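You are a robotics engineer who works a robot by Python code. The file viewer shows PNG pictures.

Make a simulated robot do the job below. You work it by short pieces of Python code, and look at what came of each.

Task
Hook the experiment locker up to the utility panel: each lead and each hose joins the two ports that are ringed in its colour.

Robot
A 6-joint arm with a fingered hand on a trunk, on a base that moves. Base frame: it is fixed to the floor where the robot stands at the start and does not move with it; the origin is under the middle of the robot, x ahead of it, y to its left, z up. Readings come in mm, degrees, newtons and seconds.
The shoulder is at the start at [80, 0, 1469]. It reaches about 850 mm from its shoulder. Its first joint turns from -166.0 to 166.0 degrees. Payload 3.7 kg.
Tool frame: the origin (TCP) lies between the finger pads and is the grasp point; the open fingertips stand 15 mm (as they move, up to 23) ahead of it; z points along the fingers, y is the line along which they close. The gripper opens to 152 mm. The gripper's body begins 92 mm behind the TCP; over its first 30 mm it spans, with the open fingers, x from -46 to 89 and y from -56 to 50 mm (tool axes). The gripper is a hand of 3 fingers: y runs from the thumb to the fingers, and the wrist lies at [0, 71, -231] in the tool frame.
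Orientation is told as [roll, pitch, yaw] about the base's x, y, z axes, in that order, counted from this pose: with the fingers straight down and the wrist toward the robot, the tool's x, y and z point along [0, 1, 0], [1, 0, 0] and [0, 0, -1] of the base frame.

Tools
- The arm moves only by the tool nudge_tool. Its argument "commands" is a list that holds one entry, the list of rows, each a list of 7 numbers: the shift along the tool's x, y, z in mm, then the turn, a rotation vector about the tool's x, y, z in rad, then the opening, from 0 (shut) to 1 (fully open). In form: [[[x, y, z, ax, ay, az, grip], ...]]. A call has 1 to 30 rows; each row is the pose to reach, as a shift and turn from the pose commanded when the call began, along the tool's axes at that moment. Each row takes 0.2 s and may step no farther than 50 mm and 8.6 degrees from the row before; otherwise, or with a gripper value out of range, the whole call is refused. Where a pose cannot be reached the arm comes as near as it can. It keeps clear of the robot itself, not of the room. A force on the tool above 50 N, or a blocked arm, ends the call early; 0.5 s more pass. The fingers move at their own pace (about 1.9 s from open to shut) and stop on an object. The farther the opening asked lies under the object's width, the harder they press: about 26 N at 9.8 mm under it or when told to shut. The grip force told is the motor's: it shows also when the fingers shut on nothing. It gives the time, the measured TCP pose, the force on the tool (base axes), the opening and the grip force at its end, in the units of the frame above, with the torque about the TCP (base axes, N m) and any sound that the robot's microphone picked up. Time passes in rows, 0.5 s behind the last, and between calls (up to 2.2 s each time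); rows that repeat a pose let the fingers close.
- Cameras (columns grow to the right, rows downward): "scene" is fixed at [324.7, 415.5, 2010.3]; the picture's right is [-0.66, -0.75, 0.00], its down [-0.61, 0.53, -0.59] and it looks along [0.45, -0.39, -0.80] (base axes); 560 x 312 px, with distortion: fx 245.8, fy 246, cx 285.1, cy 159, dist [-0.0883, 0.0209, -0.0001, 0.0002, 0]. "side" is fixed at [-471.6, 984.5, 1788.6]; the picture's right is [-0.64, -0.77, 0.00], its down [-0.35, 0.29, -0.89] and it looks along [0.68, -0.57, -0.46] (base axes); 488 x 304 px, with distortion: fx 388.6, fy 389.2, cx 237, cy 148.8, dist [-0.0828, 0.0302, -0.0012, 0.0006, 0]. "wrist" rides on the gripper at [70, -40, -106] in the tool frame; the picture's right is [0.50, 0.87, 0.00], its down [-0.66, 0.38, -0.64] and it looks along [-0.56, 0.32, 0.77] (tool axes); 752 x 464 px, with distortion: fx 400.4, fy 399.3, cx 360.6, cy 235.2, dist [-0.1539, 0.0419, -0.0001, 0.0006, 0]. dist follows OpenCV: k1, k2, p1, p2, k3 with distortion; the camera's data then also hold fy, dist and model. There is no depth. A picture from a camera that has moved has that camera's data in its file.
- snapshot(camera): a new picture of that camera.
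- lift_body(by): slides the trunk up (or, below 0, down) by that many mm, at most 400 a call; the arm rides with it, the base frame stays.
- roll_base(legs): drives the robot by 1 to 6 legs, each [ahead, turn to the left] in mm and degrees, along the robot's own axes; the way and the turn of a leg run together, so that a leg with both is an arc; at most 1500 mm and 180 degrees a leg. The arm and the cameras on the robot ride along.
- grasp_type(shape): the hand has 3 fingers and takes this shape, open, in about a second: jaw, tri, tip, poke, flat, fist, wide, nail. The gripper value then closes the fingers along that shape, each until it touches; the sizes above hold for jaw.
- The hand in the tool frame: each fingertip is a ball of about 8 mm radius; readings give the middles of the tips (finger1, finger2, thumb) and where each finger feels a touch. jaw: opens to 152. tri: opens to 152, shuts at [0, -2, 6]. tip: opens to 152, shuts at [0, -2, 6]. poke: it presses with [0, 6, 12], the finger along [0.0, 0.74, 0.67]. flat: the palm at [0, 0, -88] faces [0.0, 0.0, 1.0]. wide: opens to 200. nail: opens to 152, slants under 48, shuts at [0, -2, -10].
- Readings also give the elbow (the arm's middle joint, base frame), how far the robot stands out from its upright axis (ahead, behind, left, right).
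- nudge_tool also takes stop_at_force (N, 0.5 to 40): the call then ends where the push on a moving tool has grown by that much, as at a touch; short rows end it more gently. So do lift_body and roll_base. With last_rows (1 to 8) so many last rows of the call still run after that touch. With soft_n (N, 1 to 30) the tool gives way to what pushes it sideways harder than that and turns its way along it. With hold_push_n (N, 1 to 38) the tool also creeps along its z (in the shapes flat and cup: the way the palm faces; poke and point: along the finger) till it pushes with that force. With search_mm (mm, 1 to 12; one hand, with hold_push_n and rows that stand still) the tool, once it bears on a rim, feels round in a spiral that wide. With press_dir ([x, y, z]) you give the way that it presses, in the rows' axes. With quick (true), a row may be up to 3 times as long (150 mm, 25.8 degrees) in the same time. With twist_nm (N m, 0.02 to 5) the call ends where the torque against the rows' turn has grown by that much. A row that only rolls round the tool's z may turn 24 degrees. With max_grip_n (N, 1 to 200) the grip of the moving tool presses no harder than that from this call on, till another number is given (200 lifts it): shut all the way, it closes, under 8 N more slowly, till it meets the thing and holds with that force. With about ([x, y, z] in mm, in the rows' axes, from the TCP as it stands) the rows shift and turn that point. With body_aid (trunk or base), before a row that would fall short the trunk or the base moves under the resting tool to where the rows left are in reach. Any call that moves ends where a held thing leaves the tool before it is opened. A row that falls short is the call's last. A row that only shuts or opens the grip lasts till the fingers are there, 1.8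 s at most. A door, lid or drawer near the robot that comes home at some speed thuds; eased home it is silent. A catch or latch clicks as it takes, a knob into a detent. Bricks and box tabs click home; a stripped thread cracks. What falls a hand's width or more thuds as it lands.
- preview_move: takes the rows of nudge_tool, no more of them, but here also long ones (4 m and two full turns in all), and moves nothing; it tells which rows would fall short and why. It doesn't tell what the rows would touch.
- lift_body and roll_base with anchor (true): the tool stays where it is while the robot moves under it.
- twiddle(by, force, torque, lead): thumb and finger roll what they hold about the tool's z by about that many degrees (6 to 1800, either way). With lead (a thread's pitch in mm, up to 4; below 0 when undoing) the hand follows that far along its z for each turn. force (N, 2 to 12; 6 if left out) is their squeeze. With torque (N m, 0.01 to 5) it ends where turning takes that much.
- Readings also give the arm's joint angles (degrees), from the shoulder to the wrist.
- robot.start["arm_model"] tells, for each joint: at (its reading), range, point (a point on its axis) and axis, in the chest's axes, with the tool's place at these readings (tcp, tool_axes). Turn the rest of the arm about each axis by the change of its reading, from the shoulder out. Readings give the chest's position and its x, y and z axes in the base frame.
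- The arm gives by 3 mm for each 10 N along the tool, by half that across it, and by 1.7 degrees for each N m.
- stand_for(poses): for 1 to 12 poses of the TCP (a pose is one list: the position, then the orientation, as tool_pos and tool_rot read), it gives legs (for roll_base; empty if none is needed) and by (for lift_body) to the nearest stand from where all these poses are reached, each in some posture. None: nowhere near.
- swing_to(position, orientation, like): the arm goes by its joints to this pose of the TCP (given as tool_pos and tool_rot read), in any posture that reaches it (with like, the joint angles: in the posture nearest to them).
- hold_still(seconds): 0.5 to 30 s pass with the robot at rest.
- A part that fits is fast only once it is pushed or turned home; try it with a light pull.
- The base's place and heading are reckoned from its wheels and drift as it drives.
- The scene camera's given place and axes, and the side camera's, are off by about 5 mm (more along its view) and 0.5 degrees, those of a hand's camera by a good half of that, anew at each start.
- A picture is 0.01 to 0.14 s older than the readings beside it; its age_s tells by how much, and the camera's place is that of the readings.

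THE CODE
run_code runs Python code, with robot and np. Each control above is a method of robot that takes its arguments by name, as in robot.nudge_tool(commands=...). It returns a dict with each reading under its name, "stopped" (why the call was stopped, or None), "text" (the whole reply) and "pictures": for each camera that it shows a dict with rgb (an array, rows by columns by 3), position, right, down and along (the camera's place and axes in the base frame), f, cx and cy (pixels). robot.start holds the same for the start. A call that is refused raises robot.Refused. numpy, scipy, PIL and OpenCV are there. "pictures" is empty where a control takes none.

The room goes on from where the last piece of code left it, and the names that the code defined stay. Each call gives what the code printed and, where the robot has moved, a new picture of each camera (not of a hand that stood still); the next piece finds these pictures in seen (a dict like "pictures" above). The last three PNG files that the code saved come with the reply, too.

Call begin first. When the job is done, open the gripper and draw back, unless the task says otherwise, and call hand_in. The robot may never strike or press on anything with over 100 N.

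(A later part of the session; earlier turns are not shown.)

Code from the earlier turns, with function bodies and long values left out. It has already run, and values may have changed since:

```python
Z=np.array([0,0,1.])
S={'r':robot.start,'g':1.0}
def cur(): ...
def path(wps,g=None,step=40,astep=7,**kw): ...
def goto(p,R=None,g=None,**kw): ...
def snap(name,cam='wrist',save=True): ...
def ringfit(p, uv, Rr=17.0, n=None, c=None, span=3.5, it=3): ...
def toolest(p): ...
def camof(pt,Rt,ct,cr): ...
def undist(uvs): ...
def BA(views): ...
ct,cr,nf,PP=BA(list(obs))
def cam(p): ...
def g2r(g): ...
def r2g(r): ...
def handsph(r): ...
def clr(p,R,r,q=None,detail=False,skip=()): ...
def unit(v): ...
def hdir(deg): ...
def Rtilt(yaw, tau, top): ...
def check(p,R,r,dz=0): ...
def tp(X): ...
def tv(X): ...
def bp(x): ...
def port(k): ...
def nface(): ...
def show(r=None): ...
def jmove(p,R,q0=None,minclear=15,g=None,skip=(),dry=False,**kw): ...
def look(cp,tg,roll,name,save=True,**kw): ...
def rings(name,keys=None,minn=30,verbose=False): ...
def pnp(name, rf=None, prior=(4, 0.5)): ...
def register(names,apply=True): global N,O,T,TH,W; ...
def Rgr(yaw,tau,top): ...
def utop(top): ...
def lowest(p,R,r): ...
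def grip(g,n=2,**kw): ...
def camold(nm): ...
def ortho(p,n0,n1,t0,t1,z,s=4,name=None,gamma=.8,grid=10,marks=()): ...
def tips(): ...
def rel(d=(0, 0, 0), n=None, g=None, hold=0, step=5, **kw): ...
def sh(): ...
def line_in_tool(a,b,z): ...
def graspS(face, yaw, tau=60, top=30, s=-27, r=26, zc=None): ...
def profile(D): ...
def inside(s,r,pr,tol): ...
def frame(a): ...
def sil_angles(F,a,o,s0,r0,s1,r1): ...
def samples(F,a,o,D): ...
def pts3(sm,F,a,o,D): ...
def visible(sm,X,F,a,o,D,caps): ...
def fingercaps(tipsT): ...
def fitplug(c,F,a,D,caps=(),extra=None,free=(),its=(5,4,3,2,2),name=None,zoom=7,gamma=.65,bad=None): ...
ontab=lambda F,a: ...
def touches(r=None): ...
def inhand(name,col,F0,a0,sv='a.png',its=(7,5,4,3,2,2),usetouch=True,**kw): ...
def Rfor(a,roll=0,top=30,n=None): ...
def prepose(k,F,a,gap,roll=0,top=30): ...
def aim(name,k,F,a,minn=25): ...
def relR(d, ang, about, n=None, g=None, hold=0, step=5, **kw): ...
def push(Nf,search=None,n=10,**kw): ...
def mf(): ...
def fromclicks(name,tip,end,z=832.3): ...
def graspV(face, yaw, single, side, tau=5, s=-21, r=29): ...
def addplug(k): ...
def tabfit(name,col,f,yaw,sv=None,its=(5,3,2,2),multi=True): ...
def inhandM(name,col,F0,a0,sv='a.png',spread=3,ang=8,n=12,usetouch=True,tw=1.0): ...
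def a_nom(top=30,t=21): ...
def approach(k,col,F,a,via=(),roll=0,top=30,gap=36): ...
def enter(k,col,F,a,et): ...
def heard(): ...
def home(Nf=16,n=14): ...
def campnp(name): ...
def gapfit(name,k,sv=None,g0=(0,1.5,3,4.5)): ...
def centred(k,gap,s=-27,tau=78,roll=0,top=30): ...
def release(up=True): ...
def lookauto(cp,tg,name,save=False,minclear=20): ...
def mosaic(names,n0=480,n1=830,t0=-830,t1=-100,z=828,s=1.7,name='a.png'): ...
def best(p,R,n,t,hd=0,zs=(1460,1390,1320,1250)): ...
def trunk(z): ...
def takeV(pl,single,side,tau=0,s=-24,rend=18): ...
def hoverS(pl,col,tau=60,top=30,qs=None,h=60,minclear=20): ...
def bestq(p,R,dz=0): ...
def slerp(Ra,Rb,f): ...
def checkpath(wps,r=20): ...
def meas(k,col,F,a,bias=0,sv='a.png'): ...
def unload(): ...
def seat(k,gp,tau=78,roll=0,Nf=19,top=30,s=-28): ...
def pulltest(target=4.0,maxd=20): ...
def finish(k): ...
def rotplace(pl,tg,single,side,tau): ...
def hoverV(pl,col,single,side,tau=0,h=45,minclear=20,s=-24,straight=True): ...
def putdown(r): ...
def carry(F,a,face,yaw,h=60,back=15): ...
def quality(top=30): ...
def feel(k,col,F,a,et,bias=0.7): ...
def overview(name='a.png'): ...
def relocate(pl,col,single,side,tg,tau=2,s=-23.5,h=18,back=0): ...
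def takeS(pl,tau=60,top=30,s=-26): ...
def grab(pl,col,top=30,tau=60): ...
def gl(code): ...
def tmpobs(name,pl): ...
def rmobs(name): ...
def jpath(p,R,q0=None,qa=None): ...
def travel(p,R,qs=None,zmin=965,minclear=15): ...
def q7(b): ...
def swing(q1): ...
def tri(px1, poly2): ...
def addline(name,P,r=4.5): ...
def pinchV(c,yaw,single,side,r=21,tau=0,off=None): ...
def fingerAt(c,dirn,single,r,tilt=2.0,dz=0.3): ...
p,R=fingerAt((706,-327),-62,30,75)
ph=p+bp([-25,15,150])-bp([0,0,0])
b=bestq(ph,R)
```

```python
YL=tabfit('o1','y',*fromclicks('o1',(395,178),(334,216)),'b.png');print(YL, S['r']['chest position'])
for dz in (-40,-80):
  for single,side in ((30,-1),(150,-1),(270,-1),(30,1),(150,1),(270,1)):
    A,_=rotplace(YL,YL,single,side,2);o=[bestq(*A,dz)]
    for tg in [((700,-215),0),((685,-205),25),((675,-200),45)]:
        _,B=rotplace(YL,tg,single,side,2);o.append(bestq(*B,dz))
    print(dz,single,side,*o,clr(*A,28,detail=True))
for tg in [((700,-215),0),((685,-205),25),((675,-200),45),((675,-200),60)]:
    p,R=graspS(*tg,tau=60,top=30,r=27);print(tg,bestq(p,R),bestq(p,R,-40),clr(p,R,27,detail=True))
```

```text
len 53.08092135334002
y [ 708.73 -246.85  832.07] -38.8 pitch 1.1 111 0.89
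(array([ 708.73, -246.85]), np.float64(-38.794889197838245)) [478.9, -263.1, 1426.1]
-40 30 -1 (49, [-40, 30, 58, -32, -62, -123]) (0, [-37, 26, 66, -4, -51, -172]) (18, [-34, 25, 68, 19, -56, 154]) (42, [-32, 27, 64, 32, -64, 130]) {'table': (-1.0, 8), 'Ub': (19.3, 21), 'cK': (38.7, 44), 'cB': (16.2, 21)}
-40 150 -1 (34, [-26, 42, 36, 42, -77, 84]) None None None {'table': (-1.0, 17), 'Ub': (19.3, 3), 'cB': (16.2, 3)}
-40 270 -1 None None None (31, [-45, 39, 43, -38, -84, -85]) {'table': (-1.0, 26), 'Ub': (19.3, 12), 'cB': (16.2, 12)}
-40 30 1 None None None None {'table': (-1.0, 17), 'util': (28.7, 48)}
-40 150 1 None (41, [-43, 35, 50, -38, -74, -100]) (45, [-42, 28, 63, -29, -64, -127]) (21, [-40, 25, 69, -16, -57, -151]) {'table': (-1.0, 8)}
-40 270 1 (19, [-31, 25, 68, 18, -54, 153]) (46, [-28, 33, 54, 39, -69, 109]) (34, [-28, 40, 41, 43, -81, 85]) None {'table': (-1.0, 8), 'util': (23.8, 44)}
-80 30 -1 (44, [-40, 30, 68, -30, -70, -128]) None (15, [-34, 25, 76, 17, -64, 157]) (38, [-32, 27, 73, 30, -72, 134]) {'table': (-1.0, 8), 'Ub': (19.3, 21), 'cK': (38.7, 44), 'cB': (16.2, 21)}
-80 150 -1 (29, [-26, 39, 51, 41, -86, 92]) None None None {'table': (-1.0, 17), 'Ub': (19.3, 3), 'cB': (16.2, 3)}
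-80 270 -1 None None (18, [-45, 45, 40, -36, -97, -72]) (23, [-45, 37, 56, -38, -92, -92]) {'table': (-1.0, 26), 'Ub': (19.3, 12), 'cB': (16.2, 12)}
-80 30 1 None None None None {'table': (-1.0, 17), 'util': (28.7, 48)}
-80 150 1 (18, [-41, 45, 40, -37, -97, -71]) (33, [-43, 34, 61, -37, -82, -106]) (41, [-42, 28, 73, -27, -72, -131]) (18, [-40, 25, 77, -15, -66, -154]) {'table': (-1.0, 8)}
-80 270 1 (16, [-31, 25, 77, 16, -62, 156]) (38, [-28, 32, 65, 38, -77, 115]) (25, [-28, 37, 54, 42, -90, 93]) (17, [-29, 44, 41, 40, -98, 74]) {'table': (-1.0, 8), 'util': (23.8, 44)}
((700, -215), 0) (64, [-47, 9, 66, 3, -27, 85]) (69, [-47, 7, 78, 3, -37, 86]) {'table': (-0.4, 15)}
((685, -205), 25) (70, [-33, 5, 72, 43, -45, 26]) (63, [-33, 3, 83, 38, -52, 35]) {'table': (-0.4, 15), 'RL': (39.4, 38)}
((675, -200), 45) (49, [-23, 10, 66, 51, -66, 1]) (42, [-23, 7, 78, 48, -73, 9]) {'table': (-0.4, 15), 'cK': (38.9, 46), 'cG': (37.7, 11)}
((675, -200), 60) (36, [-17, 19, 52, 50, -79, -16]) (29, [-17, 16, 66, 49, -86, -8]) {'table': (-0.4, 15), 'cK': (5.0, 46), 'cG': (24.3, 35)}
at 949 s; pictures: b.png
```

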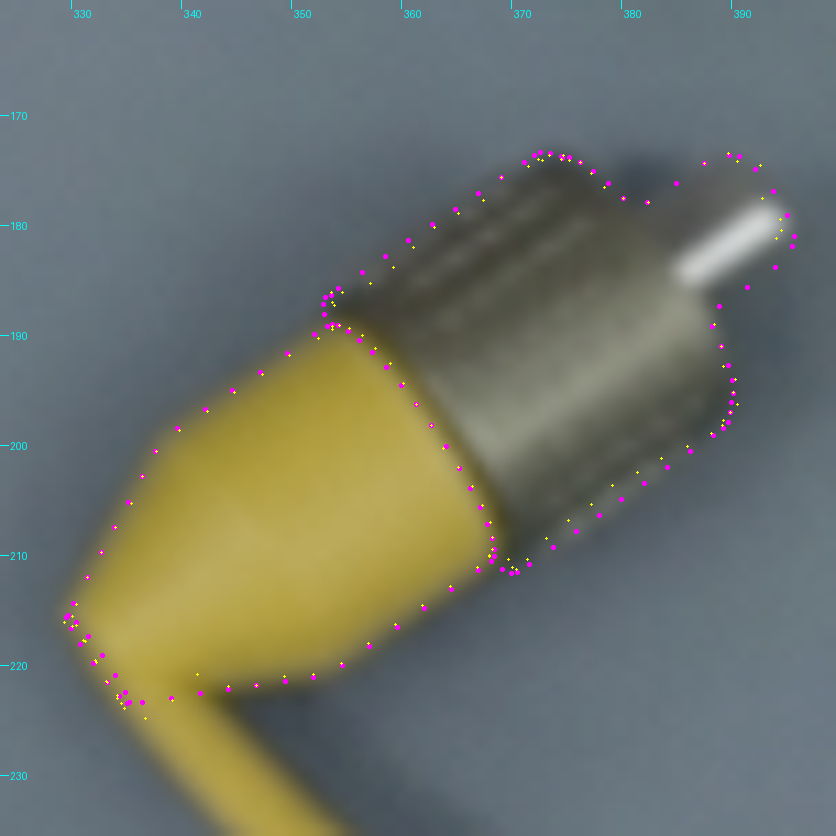

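```python
d=np.array([np.cos(np.radians(YL[1])),np.sin(np.radians(YL[1]))]);Bend=YL[0]-44*d;print(Bend)
def arcpt(ang,rad=42): return Bend+rad*np.array([np.cos(np.radians(ang)),np.sin(np.radians(ang))])
p,R=fingerAt(arcpt(YL[1]-38,44),-62,30,75,dz=2.0);print(arcpt(YL[1]-38,44),bestq(p,R))
wps=[fingerAt(arcpt(an),-62,30,75,dz=2.0) for an in (-60,-45,-30,-15,0,10)]
for w in wps: print(bestq(*w),clr(*w,75,detail=True))
ph=p+120*Z;b=bestq(ph,R);print(b)
travel(ph,R,q7(b),zmin=900,minclear=20);show()
assert checkpath([(p+15*Z,R),(p,R)]+wps,75)>0
r=goto(p+20*Z,R,step=12,stop_at_force=3);sh()
```

```text
[ 674.44 -219.29]
[ 684.49 -262.12] (23, [-36, 26, 58, 22, -48, 149])
(25, [-36, 29, 53, 22, -46, 147]) {'table': (1.0, 8)}
(26, [-36, 32, 48, 23, -44, 146]) {'table': (1.0, 8), 'util': (39.6, 44)}
(27, [-37, 35, 42, 24, -41, 145]) {'table': (1.0, 8), 'util': (35.9, 44)}
(28, [-37, 38, 35, 25, -38, 144]) {'table': (1.0, 8), 'util': (37.0, 44)}
(25, [-38, 42, 27, 27, -34, 142]) {'table': (1.0, 8)}
(18, [-39, 45, 20, 29, -30, 140]) {'table': (1.0, 8)}
(13, [-36, 26, 85, 17, -73, 159])
lowest over cables 899
Traceback (most recent call last):
  File "code167", line 7, in <module>
    travel(ph,R,q7(b),zmin=900,minclear=20);show()
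    ~~~~~~^^^^^^^^^^^^^^^^^^^^^^^^^^^^^^^^^
  File "code143", line 10, in travel
    print('lowest over cables',round(lo));assert lo>zmin
                                                 ^^^^^^^
AssertionError
at 949 s; pictures: none, as the robot has not moved
```

```python
print(jmove(ph,R,q7(b),dry=True))
travel(ph,R,q7(b),zmin=885,minclear=20);show();trunk(1402)
assert checkpath([(p+15*Z,R),(p,R)]+wps,75)>0
r=goto(p+20*Z,R,step=12,stop_at_force=3);sh()
r=goto(p+4*Z,R,step=4,stop_at_force=4);sh()
if not r['stopped']:
    r=path([(p,R)]+wps,step=3,stop_at_force=6);sh();print(tips())
    rel((3,-4,1),step=3);rel((0,0,50),step=10,stop_at_force=3);rel((-20,0,80),step=20);show()
    lookauto((610,-230,1110),(670,-230,828),'o1')
    ortho('o1',560,820,-420,-110,830,3.5,'a.png')
```

```text
(np.float64(69.7), array([-36.23,  25.77,   0.  ,  84.78,  16.6 , -72.87, 158.59]))
lowest over cables 899
t 951.4 tcp [ 648.56 -196.98  961.8 ] F [-0.54 -0.45 -0.3 ] Tq [0.06 0.04 0.  ] w 132.1 gf 0.1 q [-36.  26.  85.  16. -73. 159.] stop None
t 952.3 tcp [ 648.15 -196.08  936.7 ] F [ 0.2   0.22 -0.5 ] Tq [-0.    0.04  0.  ] w 132.1 gf 0.0 q [-37.  26.  85.  16. -72. 159.] stop None
path clear 1.0 (array([ 649.4 , -196.13,  839.61]), {'table': (1.0, 8)}) margin 14 max step 5 end [-39.  39.  39.  22. -41. 149.]
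t 955.8 tcp [ 649.52 -196.36  860.7 ] F [ 0.42  0.02 -0.3 ] Tq [-0.   -0.05 -0.03] w 132.1 gf 0.0 q [-36.  24.  70.  18. -57. 154.] stop None
   tips [[65.7, 37.1, 5.7], [-65.1, 37.8, 6.0], [-0.4, -75.5, 6.3]] z [852.64 855.75 855.73]
t 957.2 tcp [ 648.94 -194.91  843.7 ] F [-0.37  0.33  0.  ] Tq [ 0.01 -0.02 -0.01] w 132.1 gf 0.0 q [-36.  25.  65.  19. -53. 152.] stop None
   tips [[65.7, 37.1, 5.7], [-65.1, 37.8, 6.0], [-0.4, -75.5, 6.3]] z [835.64 838.75 838.73]
t 962.8 tcp [ 680.21 -146.94  839.3 ] F [ 0.63 -1.1   0.  ] Tq [ 0.   -0.01 -0.03] w 132.1 gf 0.1 q [-39.  40.  37.  23. -40. 148.] stop None
   tips [[65.7, 37.1, 5.7], [-65.1, 37.8, 6.0], [-0.4, -75.5, 6.3]] z [830.55 835.03 834.34]
[[ 715.97 -213.04  830.55]
 [ 604.87 -144.16  835.03]
 [ 719.9   -82.59  834.34]]
t 967.3 tcp [ 665.1  -150.18  970.4 ] F [-0.03 -0.78 -0.3 ] Tq [ 0.01 -0.01 -0.02] w 132.1 gf 0.1 q [-40.  34.  77.  15. -72. 162.] stop None
t 969.7 tcp [ 642.91 -229.37  980.4 ] F [-0.27 -0.16  0.9 ] Tq [-0.    0.01  0.01] w 132.1 gf 0.2 q [-43.  -4. 110.  12. -32. 121.] stop None
at 970 s; pictures: scene, wrist, side, a.png
```

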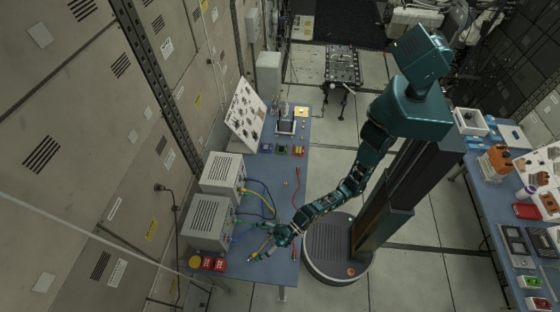

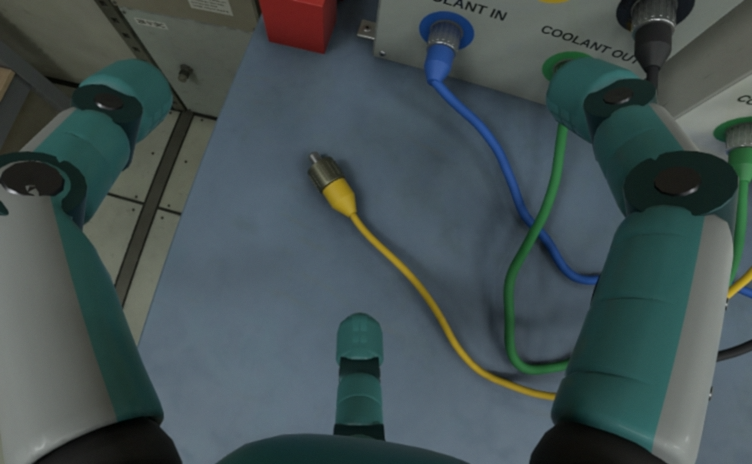

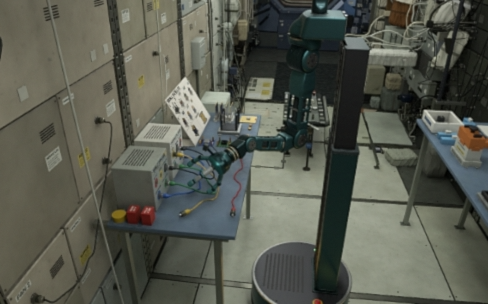

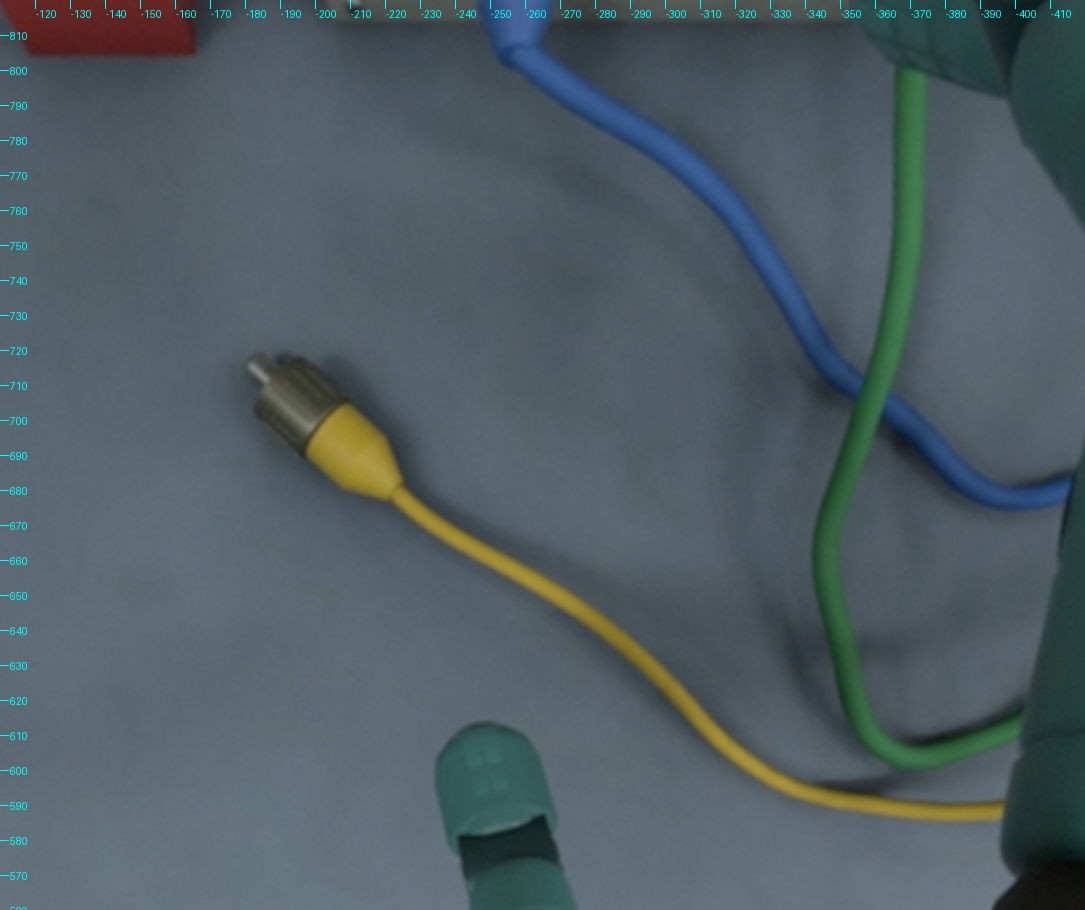

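```python
YL=tabfit('o1','y',*fromclicks('o1',(312,154),(354,214)),'b.png');print(YL)
p,R=graspS(*YL,tau=60,top=30,r=27);print(bestq(p,R),clr(p,R,27,detail=True))
grip(r2g(27),2)
ph=p+bp([-15,0,105])-bp([0,0,0]);b=bestq(ph,R);print(b,jmove(ph,R,q7(b),dry=True))
travel(ph,R,q7(b),zmin=885,minclear=20);show()
pl=hoverS(YL,'y',h=70,minclear=15);print(pl)
```

```text
len 55.20762784835343
y [ 709.11 -190.07  832.04] 47.9 pitch 1.4 108 0.73
(array([ 709.11, -190.07]), np.float64(47.92649720031901))
(44, [-21, 17, 61, 50, -71, 0]) {'table': (-0.4, 15), 'cK': (17.2, 46), 'cG': (36.1, 35)}
(27, [-22, 12, 92, 46, -88, 19]) (np.float64(64.3), array([-22.08,  11.58,   0.  ,  91.77,  46.35, -87.61,  19.38]))
lowest over cables 909
t 976.9 tcp [ 679.17 -211.37  949.8 ] F [0.61 0.53 0.3 ] Tq [ 0.02 -0.01 -0.01] w 36.4 gf 0.0 q [-22.  12.  90.  47. -87.  18.] stop None
grasp (44, [-21, 17, 61, 50, -71, 0]) {'table': (-0.4, 15), 'cK': (17.2, 46), 'cG': (36.1, 35)}
t 977.7 tcp [ 692.87 -208.06  916.8 ] F [-0.43  1.32  0.2 ] Tq [-0.02  0.04  0.  ] w 36.4 gf 0.0 q [-21.  14.  80.  47. -82.  12.] stop None
t 979.1 tcp [ 689.45 -207.83  860.9 ] F [-0.95  0.44 -0.4 ] Tq [-0.01 -0.01  0.01] w 36.4 gf 0.0 q [-22.  15.  66.  49. -73.   3.] stop None
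y [ 707.2  -191.2   831.48] 47.9 pitch -0.2 84 0.81
(array([ 707.2, -191.2]), np.float64(47.94619133184399))
at 979 s; pictures: scene, wrist, side, b.png, a.png
```

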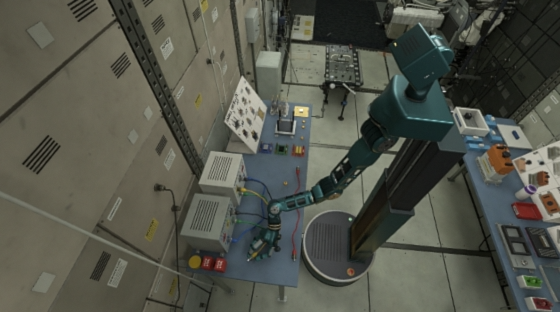

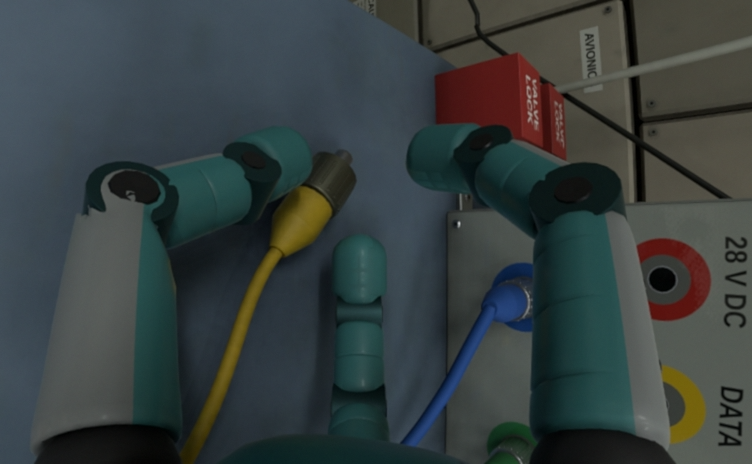

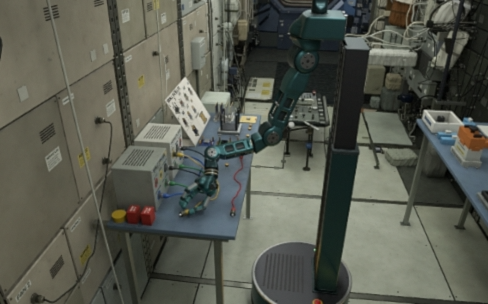

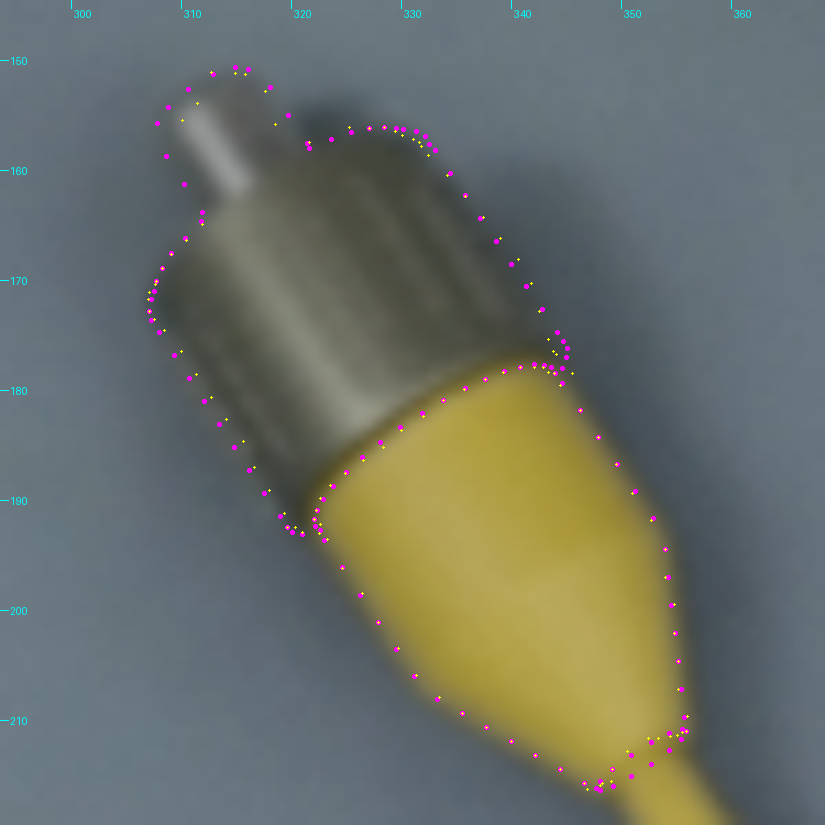

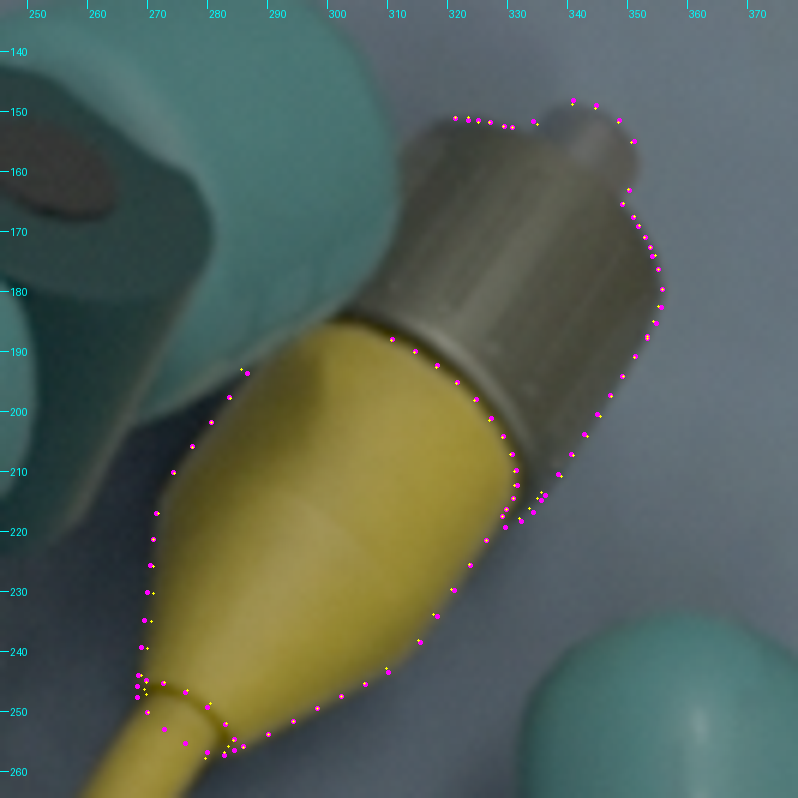

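```python
res=grab(pl,'y');print(res)
if res:
    F,a=res
    for roll in (0,-15,15,30):
        pe,Re=prepose('Uy',F,a,0,roll);print(roll,bestq(pe,Re),clr(pe,Re,20,None,True))
```

```text
t 983.0 tcp [ 691.44 -210.41  844.  ] F [-1.36  0.28  5.  ] Tq [0.03 0.07 0.01] w 39.0 gf 0.0 q [-21.  17.  59.  50. -70.  -2.] stop None
   | mean force: [-0.97, -0.2, 4.53]
   | touch: [-, [-31.1, 12.0, 10.4], [-4.1, -29.0, 14.9]]
   tips [[23.9, 14.6, 6.5], [-23.4, 12.4, 5.9], [-0.3, -27.4, 4.7]] z [865.03 828.87 829.55]
t 985.4 tcp [ 691.04 -209.65  847.  ] F [-0.17  0.56  0.9 ] Tq [ 0.01  0.02 -0.03] w 30.2 gf 0.1 q [-21.  17.  60.  50. -71.  -1.] stop stopped in row 3: the held thing left the tool; the commanded pose is now the measured one
   | mean force: [0.19, 0.07, 0.31]
   | stopped in row 3: the held thing left the tool; the commanded pose is now the measured one
t 989.9 tcp [ 692.04 -209.74  846.6 ] F [ 0.59 -0.39  2.5 ] Tq [ 0.02 -0.02 -0.02] w 18.5 gf 16.1 q [-21.  17.  60.  50. -71.  -1.] stop None
   | mean force: [-0.22, 0.2, 1.2]
   | touch: [[-2.0, -0.9, 7.2], [-13.1, 2.8, 6.3], [-4.1, -12.8, 6.2]]
   tips [[0.4, 0.8, -1.0], [-14.7, 7.9, 4.7], [0.1, -17.5, 5.4]] z [847.75 836.69 836.35]
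{'top': 0.7, 'pair': 29.4, 'drop': 9.5, 'nt': 3}
t 996.9 tcp [ 692.57 -210.49  885.9 ] F [-0.08  0.21 -1.1 ] Tq [0.01 0.01 0.05] w 18.4 gf 23.1 q [-21.  15.  73.  48. -78.   7.] stop None
   | mean force: [-0.19, 0.01, -0.17]
   | touch: [[-3.7, -1.4, 7.0], [-13.6, 2.4, 8.8], [-3.3, -11.9, 4.9]]
   tips [[0.4, -0.2, -0.7], [-14.7, 7.9, 4.7], [0.4, -15.2, 3.4]] z [886.46 875.96 877.9 ]
{'top': 0.2, 'pair': 27.6, 'drop': 8.3, 'nt': 3}
good hold False
None
at 997 s; pictures: scene, wrist, side
```

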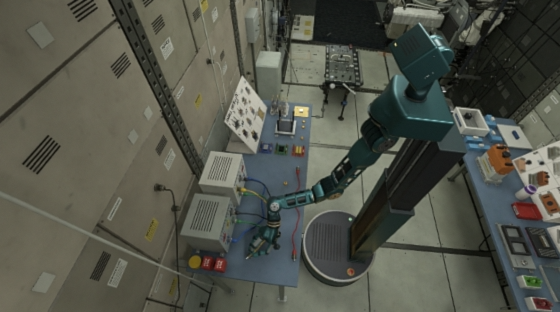

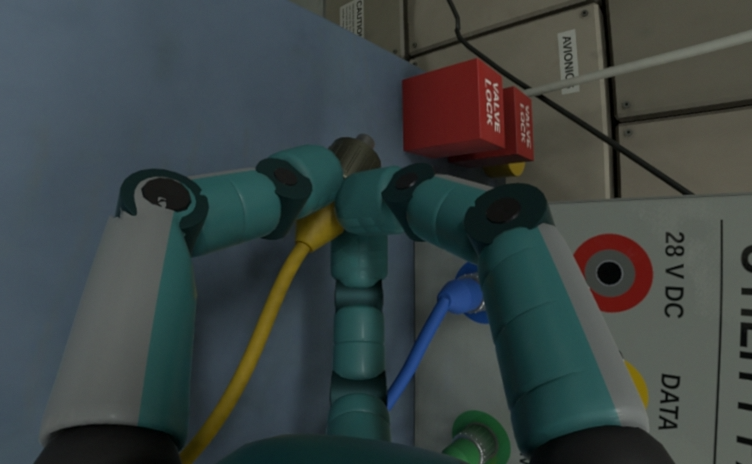

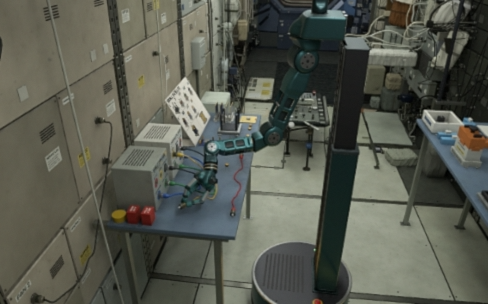

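```python
r=rel((0,0,-30),step=5,stop_at_force=4);show()
r=rel((0,0,847.5-tp(cur()[0])[2]),step=2,hold=1,stop_at_force=3);sh()
grip(r2g(27),4);sh()
r=rel((0,0,16),step=4,hold=1);show()
snap('hv',save=False);pl=tabfit('hv','y',*pl,'a.png');print(pl)
```

```text
t 998.6 tcp [ 692.54 -211.12  855.4 ] F [-0.96 -0.62 -0.8 ] Tq [-0.    0.03  0.  ] w 18.0 gf 23.2 q [-21.  16.  64.  49. -73.   1.] stop None
   | touch: [[-3.2, -3.6, 6.8], [-13.6, 2.3, 9.7], [-3.7, -11.3, 5.7]]
t 1000.1 tcp [ 691.12 -211.06  849.  ] F [-0.4  0.9  0.1] Tq [ 0.03  0.02 -0.02] w 18.2 gf 22.8 q [-21.  17.  61.  50. -71.  -1.] stop None
   | touch: [[-2.3, -2.6, 6.8], [-14.1, 3.1, 9.1], [-2.6, -12.4, 4.8]]
   tips [[0.4, -0.2, -0.7], [-14.7, 7.9, 4.7], [-0.1, -14.9, 3.4]] z [849.56 839.09 840.73]
t 1001.8 tcp [ 691.04 -211.    848.6 ] F [0.63 0.11 0.6 ] Tq [ 0.04 -0.02  0.02] w 37.4 gf 0.0 q [-21.  17.  61.  50. -71.  -1.] stop None
   | mean force: [0.02, -0.12, 0.21]
   tips [[22.7, 12.7, 5.8], [-23.4, 14.4, 5.8], [0.3, -27.9, 6.6]] z [868.17 834.43 833.41]
t 1003.0 tcp [ 691.79 -210.32  864.5 ] F [ 0.29 -0.13 -0.6 ] Tq [0.02 0.02 0.  ] w 37.3 gf 0.1 q [-21.  16.  66.  49. -74.   3.] stop None
y [ 708.42 -189.12  832.48] 50.2 pitch -0.0 81 0.71
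(array([ 708.42, -189.12]), np.float64(50.229766062990144))
at 1003 s; pictures: scene, wrist, side, a.png
```

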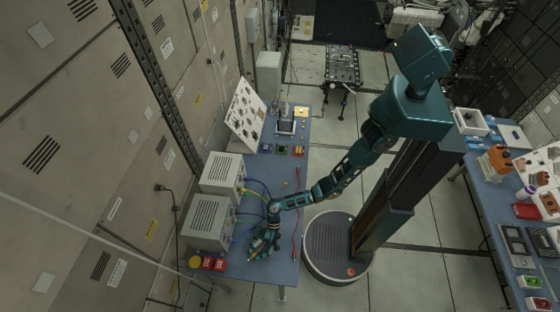

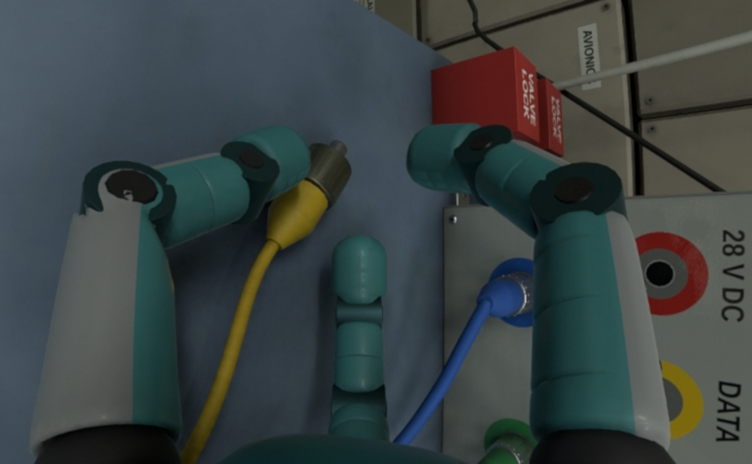

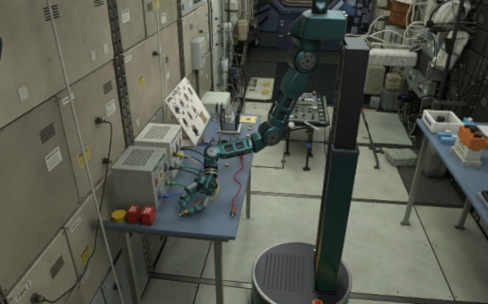

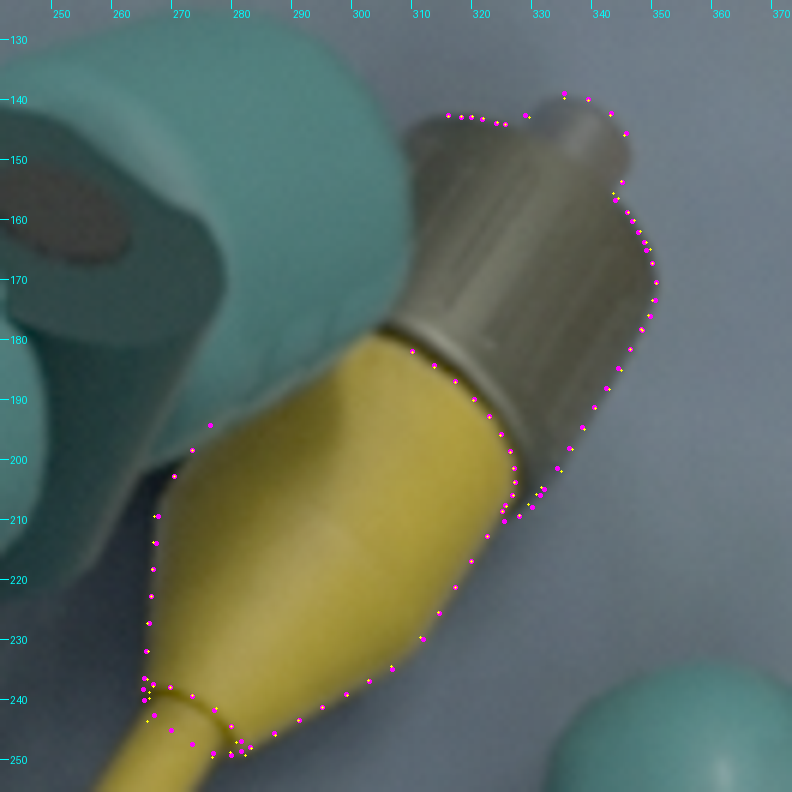

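```python
def takeS(pl,tau=60,top=30,s=-26):
    p,R=graspS(*pl,tau=tau,top=top,s=s,r=27)
    r=goto(p+5*Z,R,step=4,stop_at_force=7)
    if r['stopped']: sh();return False
    rel((0,0,tp(p)[2]-3.3-tp(S['r']['tool_pos'])[2]),step=1.5,hold=2)
    if mf()[2]<2: rel((0,0,-1.5),hold=2)
    sh();z=np.sort(tips()[:,2])
    if z[1]>832 or mf()[2]>12: print('tips not down');return False
    f=mf()[2];r=rel((0,0,-2 if f<3 else -1),g=r2g(23),hold=2,max_grip_n=6)
    for i in range(6):
        f=mf()[2];z=tp(S['r']['tool_pos'])[2]
        if f>=3 or (i>0 and f>=2 and z<842): break
        rel((0,0,-float(np.clip(z-840.5,1.2,3))),step=1.5,hold=2)
    show()
    if tp(S['r']['tool_pos'])[2]>843: print('too high');return False
    for mg in (6,9,12,16): grip(r2g(12),4,max_grip_n=mg)
    sh();q=quality(top)
    if q['drop']<14.5: return False
    r=rel((0,0,15),step=2.5,hold=3)
    if r['stopped']: sh();return False
    for mg in (19,23): grip(r2g(12),4,max_grip_n=mg)
    r=rel((0,0,25),step=6,hold=3);sh();q=quality(top)
    return (not r['stopped']) and q['nt']==3 and q['drop']>14.5 and q['pair']>28.5
res=grab(pl,'y');print(res)
if res:
    F,a=res
    for roll in (0,-15,15,30):
        pe,Re=prepose('Uy',F,a,0,roll);print(roll,bestq(pe,Re),clr(pe,Re,20,None,True))
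```

```text
t 1006.0 tcp [ 694.25 -207.56  843.4 ] F [ 0.3  -0.27  2.2 ] Tq [ 0.06  0.02 -0.01] w 37.3 gf 0.1 q [-21.  19.  57.  51. -72.  -4.] stop None
   | mean force: [-0.5, -0.19, 2.88]
   | touch: [-, [-31.9, 12.9, 10.7], [-5.0, -29.4, 16.5]]
   tips [[24.4, 14.6, 6.1], [-23.4, 14.4, 5.8], [-0.3, -26.9, 5.7]] z [865.03 829.18 828.67]
t 1007.8 tcp [ 693.03 -207.27  841.5 ] F [ 0.16 -0.27  4.2 ] Tq [-0.07 -0.   -0.03] w 28.4 gf 0.5 q [-21.  19.  56.  51. -71.  -5.] stop None
   | mean force: [-0.35, -0.71, 2.88]
   | touch: [-, [-40.0, 15.1, -5.3], [-3.7, -19.8, 10.8]]
t 1012.5 tcp [ 693.24 -208.4   841.5 ] F [-0.31  0.55  1.8 ] Tq [ 0.04 -0.01  0.01] w 23.7 gf 11.2 q [-21.  19.  56.  51. -71.  -5.] stop None
   | mean force: [0.01, -0.39, 1.47]
   | touch: [[6.4, 1.3, 9.4], [-13.5, 5.0, 5.1], [-0.7, -14.0, 5.3]]
   tips [[9.4, 4.8, 1.6], [-16.0, 9.0, 5.3], [0.9, -19.2, 6.3]] z [849.84 830.78 830.68]
{'top': 10.5, 'pair': 32.9, 'drop': 19.6, 'nt': 3}
t 1018.7 tcp [ 693.2  -209.03  879.8 ] F [ 0.03 -0.56 -0.3 ] Tq [ 0.01  0.   -0.01] w 23.5 gf 16.5 q [-20.  16.  69.  49. -78.   3.] stop None
   | mean force: [-0.06, 0.35, -0.59]
   | touch: [[4.2, 2.3, 7.2], [-12.7, 4.9, 4.3], [-1.2, -13.7, 3.7]]
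   tips [[7.9, 4.9, 2.5], [-16.0, 9.0, 5.3], [0.0, -19.0, 5.0]] z [886.6  869.06 869.06]
{'top': 9.3, 'pair': 32.3, 'drop': 18.7, 'nt': 3}
good hold True
F [ 2.94  1.53 28.08] a [0.36 0.21 0.91] off z 24.6 toward 31 {'n': 47, 'rms': 0.7941275871185155, 'sd': array([0.16, 0.11, 0.35, 0.35, 0.19])} touch s,r [(-18.4, 10.0), (-26.5, 11.0), (-26.9, 10.9)]
(array([ 2.94,  1.53, 28.08]), array([0.36, 0.21, 0.91]))
0 (60, [-25, 12, 87, 22, -51, 57]) {'util': (4.5, 8), 'Uk': (12.4, 14), 'cK': (7.7, 12)}
-15 (57, [-30, 15, 85, 4, -58, 62]) {'util': (4.5, 8), 'Uk': (13.4, 14), 'cK': (12.8, 14)}
15 (61, [-20, 10, 86, 43, -45, 47]) {'util': (4.5, 8), 'Uk': (16.4, 14), 'cK': (6.7, 12)}
30 (67, [-16, 9, 80, 69, -42, 31]) {'util': (4.4, 8), 'Ug': (36.8, 15), 'Uk': (23.6, 14), 'cK': (12.3, 11), 'cG': (38.8, 14)}
at 1019 s; pictures: scene, wrist, side, b.png
```

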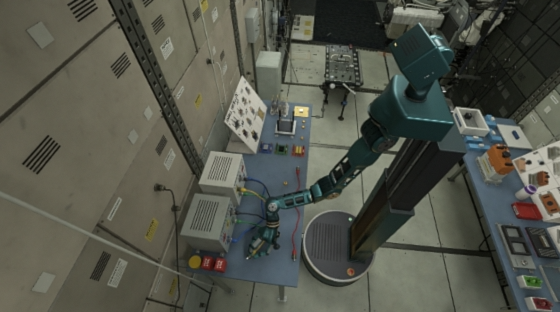

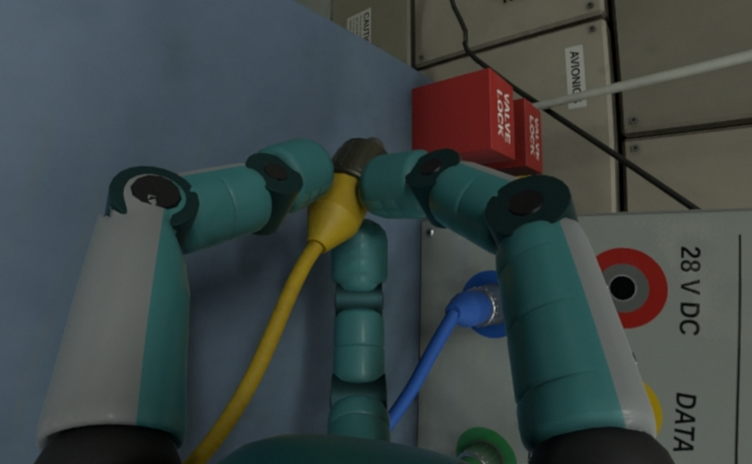

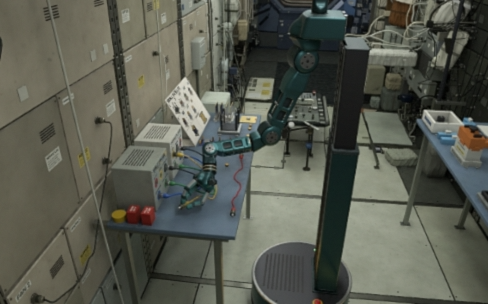

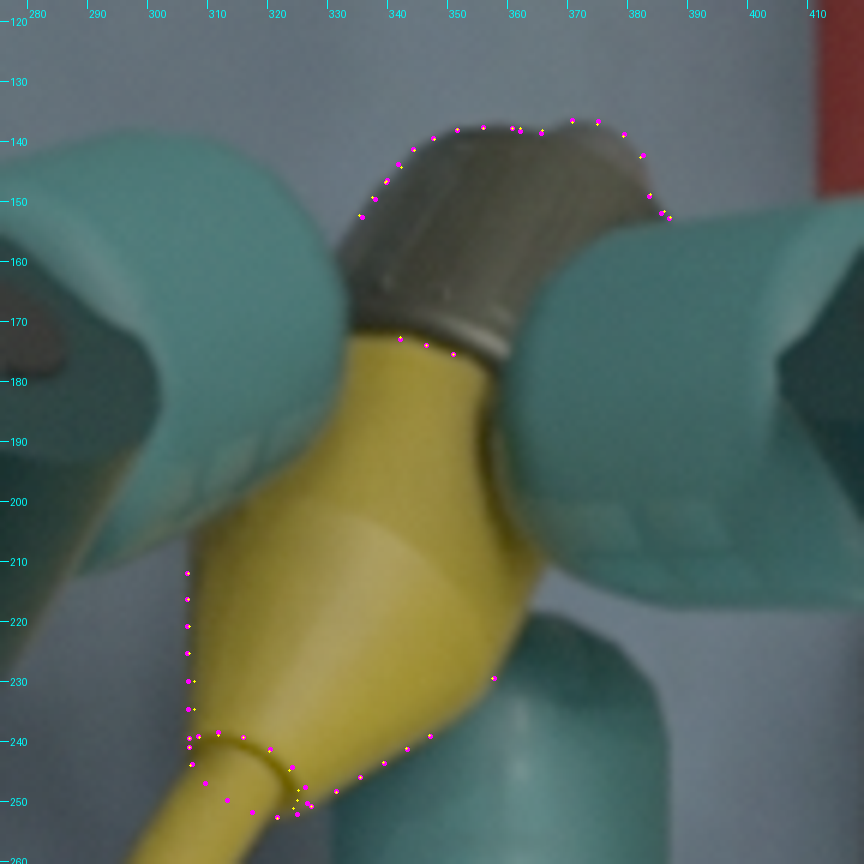

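```python
F,a=res
pc,Rcur=cur();pp,Rp=prepose('Uy',F,a,50)
via=[(bp([688,-220,925]),slerp(Rcur,Rp,0.25)),(bp([700,-255,958]),slerp(Rcur,Rp,0.75)),(bp([720,-292,965]),Rp)]
c=checkpath(via+[(pp,Rp)])
if c>5:
    out=approach('Uy','y',F,a,via=via)
    if out: F,a,et=out;print(F,a,et,np.linalg.norm(F-ct));quality()
```

```text
path clear 21.6 (array([ 741.73, -303.26,  951.23]), {'cK': (21.6, 12)}) margin 21 max step 7 end [-29.   4.  97.  18. -52.  62.]
at port [-24.99  12.09   0.    87.21  21.74 -50.86  56.86] 0.02 {'util': (4.5, 8), 'Uk': (12.4, 14), 'cK': (7.7, 12)}
t 1022.8 tcp [ 757.27 -302.23  951.2 ] F [ 0.48 -0.97 -1.3 ] Tq [0.01 0.   0.  ] w 23.4 gf 16.3 q [-27.   6.  94.  19. -51.  60.] stop None
   | touch: [[4.6, 2.4, 4.2], [-12.4, 5.0, 4.0], [-1.1, -13.7, 4.1]]
   tips [[7.8, 4.9, 3.6], [-16.0, 9.0, 5.3], [0.0, -19.0, 5.0]] z [958.09 940.38 940.59]
F [ 3.    1.38 27.54] a [0.34 0.21 0.92] off z 23.7 toward 32 {'n': 46, 'rms': 0.6157133615317467, 'sd': array([0.15, 0.11, 0.33, 0.32, 0.19])} touch s,r [(-20.6, 11.1), (-26.0, 11.3), (-26.1, 10.7)]
rings ['Lb', 'Lg', 'Ub', 'Uy'] corr [-1.   -0.92 -0.68 -0.04  0.07  0.08] 
 face->port [36.38  0.02 -0.18]  tip->port [26.38  0.07 -0.04]  turn needed [ 0.   -0.78  0.5 ]
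F [ 2.78  1.28 28.14] a [0.34 0.2  0.92] off z 23.3 toward 30 {'n': 48, 'rms': 0.817957565447159, 'sd': array([0.18, 0.12, 0.37, 0.34, 0.18])} touch s,r [(-21.6, 9.6), (-26.6, 10.4), (-26.6, 11.0)]
rings ['Lb', 'Lg', 'Ub', 'Ur', 'Uy'] corr [-0.5  -0.74 -0.25  0.05  0.07  0.  ] 
 face->port [16.34 -0.06  0.28]  tip->port [ 6.34 -0.23  0.39]  turn needed [ 0.   -0.67 -0.71]
[ 2.78  1.28 28.14] [0.34 0.2  0.92] [ 6.34 -0.23  0.39] 155.95281712394714
{'top': 9.2, 'pair': 32.3, 'drop': 18.6, 'nt': 3}
at 1024 s; pictures: scene, wrist, side, a.png
```

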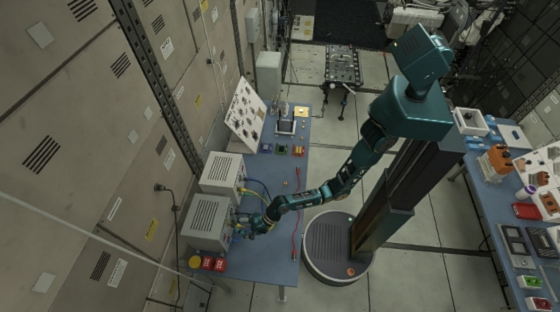

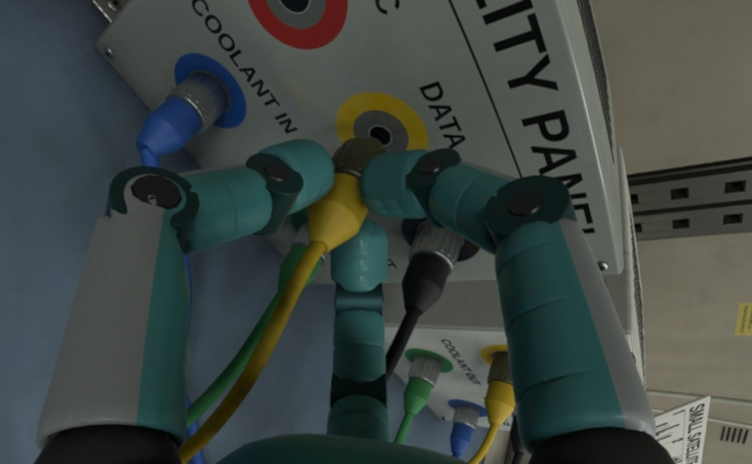

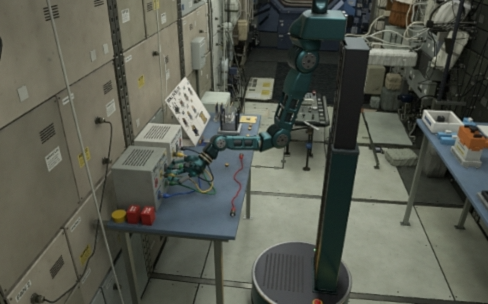

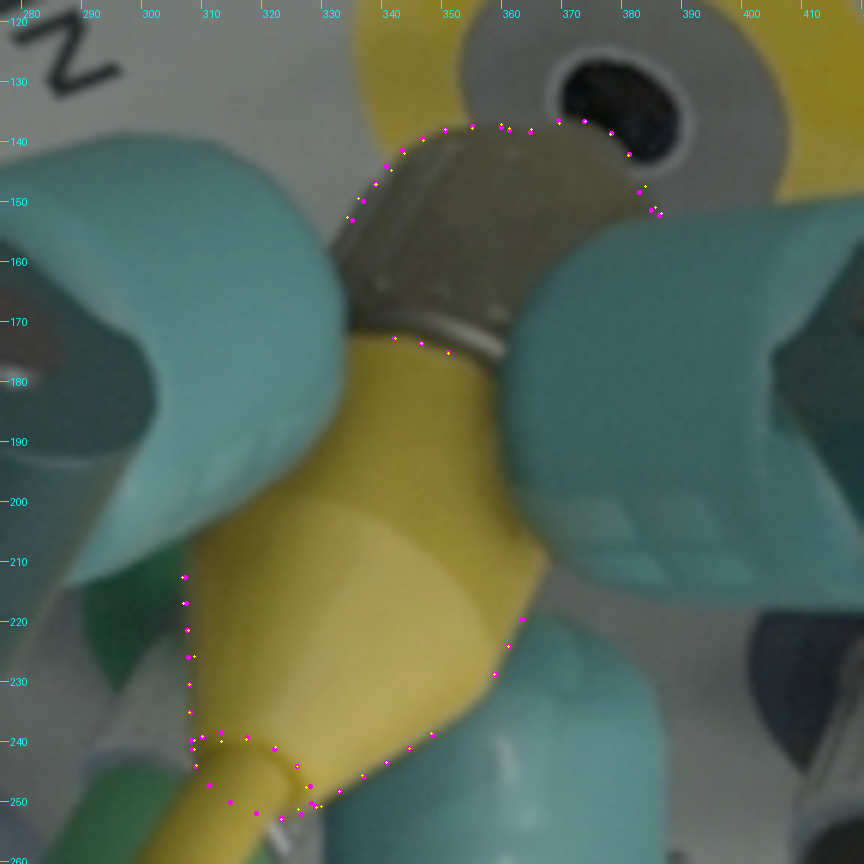

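```python
F,a,et=feel('Uy','y',F,a,et,bias=0.7)
if et[0]<-0.9:
    push(11,n=12);sh();h=heard();print(h)
    F,a,et=meas('Uy','y',F,a,0.7);quality()
```

```text
F [ 3.    1.33 27.9 ] a [0.35 0.2  0.92] off z 23.7 toward 30 {'n': 46, 'rms': 0.6773551585259531, 'sd': array([0.18, 0.12, 0.36, 0.32, 0.19])} touch s,r [(-20.8, 9.6), (-26.4, 10.8), (-26.3, 11.1)]
rings ['Lg', 'Ub', 'Ur'] corr [-0.31 -0.75  0.34  0.03  0.09  0.05] 
 face->port [13.65 -0.23  0.15]  tip->port [ 3.65 -0.39  0.21]  turn needed [ 0.   -0.36 -0.65]
t 1029.4 tcp [ 786.07 -301.85  953.3 ] F [-1.58  0.48 -1.3 ] Tq [-0.02  0.05  0.01] w 24.3 gf 23.0 q [-25.  11.  88.  22. -50.  56.] stop stopped in row 17: the force on the tool changed by as much as was asked; the commanded pose now lies on the row's line, as far along as the tool got
   | mean force: [-2.14, -3.73, 0.41]
   | touch: [[4.4, 0.8, 6.1], [-12.5, 5.0, 4.5], [-1.1, -14.4, 3.6]]
   | stopped in row 17: the force on the tool changed by as much as was asked; the commanded pose now lies on the row's line, as far along as the tool got
F [ 1.35  0.78 27.59] a [0.28 0.19 0.94] off z 19.9 toward 34 {'n': 41, 'rms': 0.8399582894328548, 'sd': array([0.24, 0.16, 0.42, 0.42, 0.27])} touch s,r [(-19.3, 9.9), (-24.8, 11.3), (-26.2, 11.3)]
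rings ['Lg', 'Ub', 'Ur'] corr [-0.63 -1.04  0.36  0.08  0.12  0.13] 
 face->port [ 7.82 -0.21 -0.57]  tip->port [-2.15 -0.13  0.18]  turn needed [ 0.02 -4.31  0.67]
{'top': 8.4, 'pair': 31.3, 'drop': 17.0, 'nt': 3}
t 1032.3 tcp [ 788.68 -302.84  953.5 ] F [-11.05  -1.25  -0.5 ] Tq [-0.02  0.1  -0.02] w 24.4 gf 23.3 q [-25.  12.  87.  22. -50.  56.] stop None
   | mean force: [-5.82, -6.26, -0.67]
   | touch: [[4.0, 0.8, 6.2], [-11.7, 5.3, 3.7], [-1.2, -13.9, 4.4]]
   tips [[7.5, 3.9, 1.7], [-15.7, 9.0, 4.6], [0.4, -18.2, 5.0]] z [960.49 943.24 943.54]
[]
F [ 1.17  0.81 27.43] a [0.29 0.19 0.94] off z 20.1 toward 34 {'n': 38, 'rms': 0.7265609299078462, 'sd': array([0.25, 0.15, 0.44, 0.49, 0.27])} touch s,r [(-19.1, 9.6), (-25.1, 10.9), (-25.1, 11.1)]
rings ['Lg', 'Ub', 'Ur'] corr [-0.55 -0.36  0.46  0.06  0.13  0.08] 
 face->port [ 4.58 -0.42 -0.7 ]  tip->port [-5.39 -0.4   0.07]  turn needed [ 0.02 -4.41  0.38]
{'top': 8.4, 'pair': 31.6, 'drop': 17.4, 'nt': 3}
at 1032 s; pictures: scene, wrist, side, a.png
```

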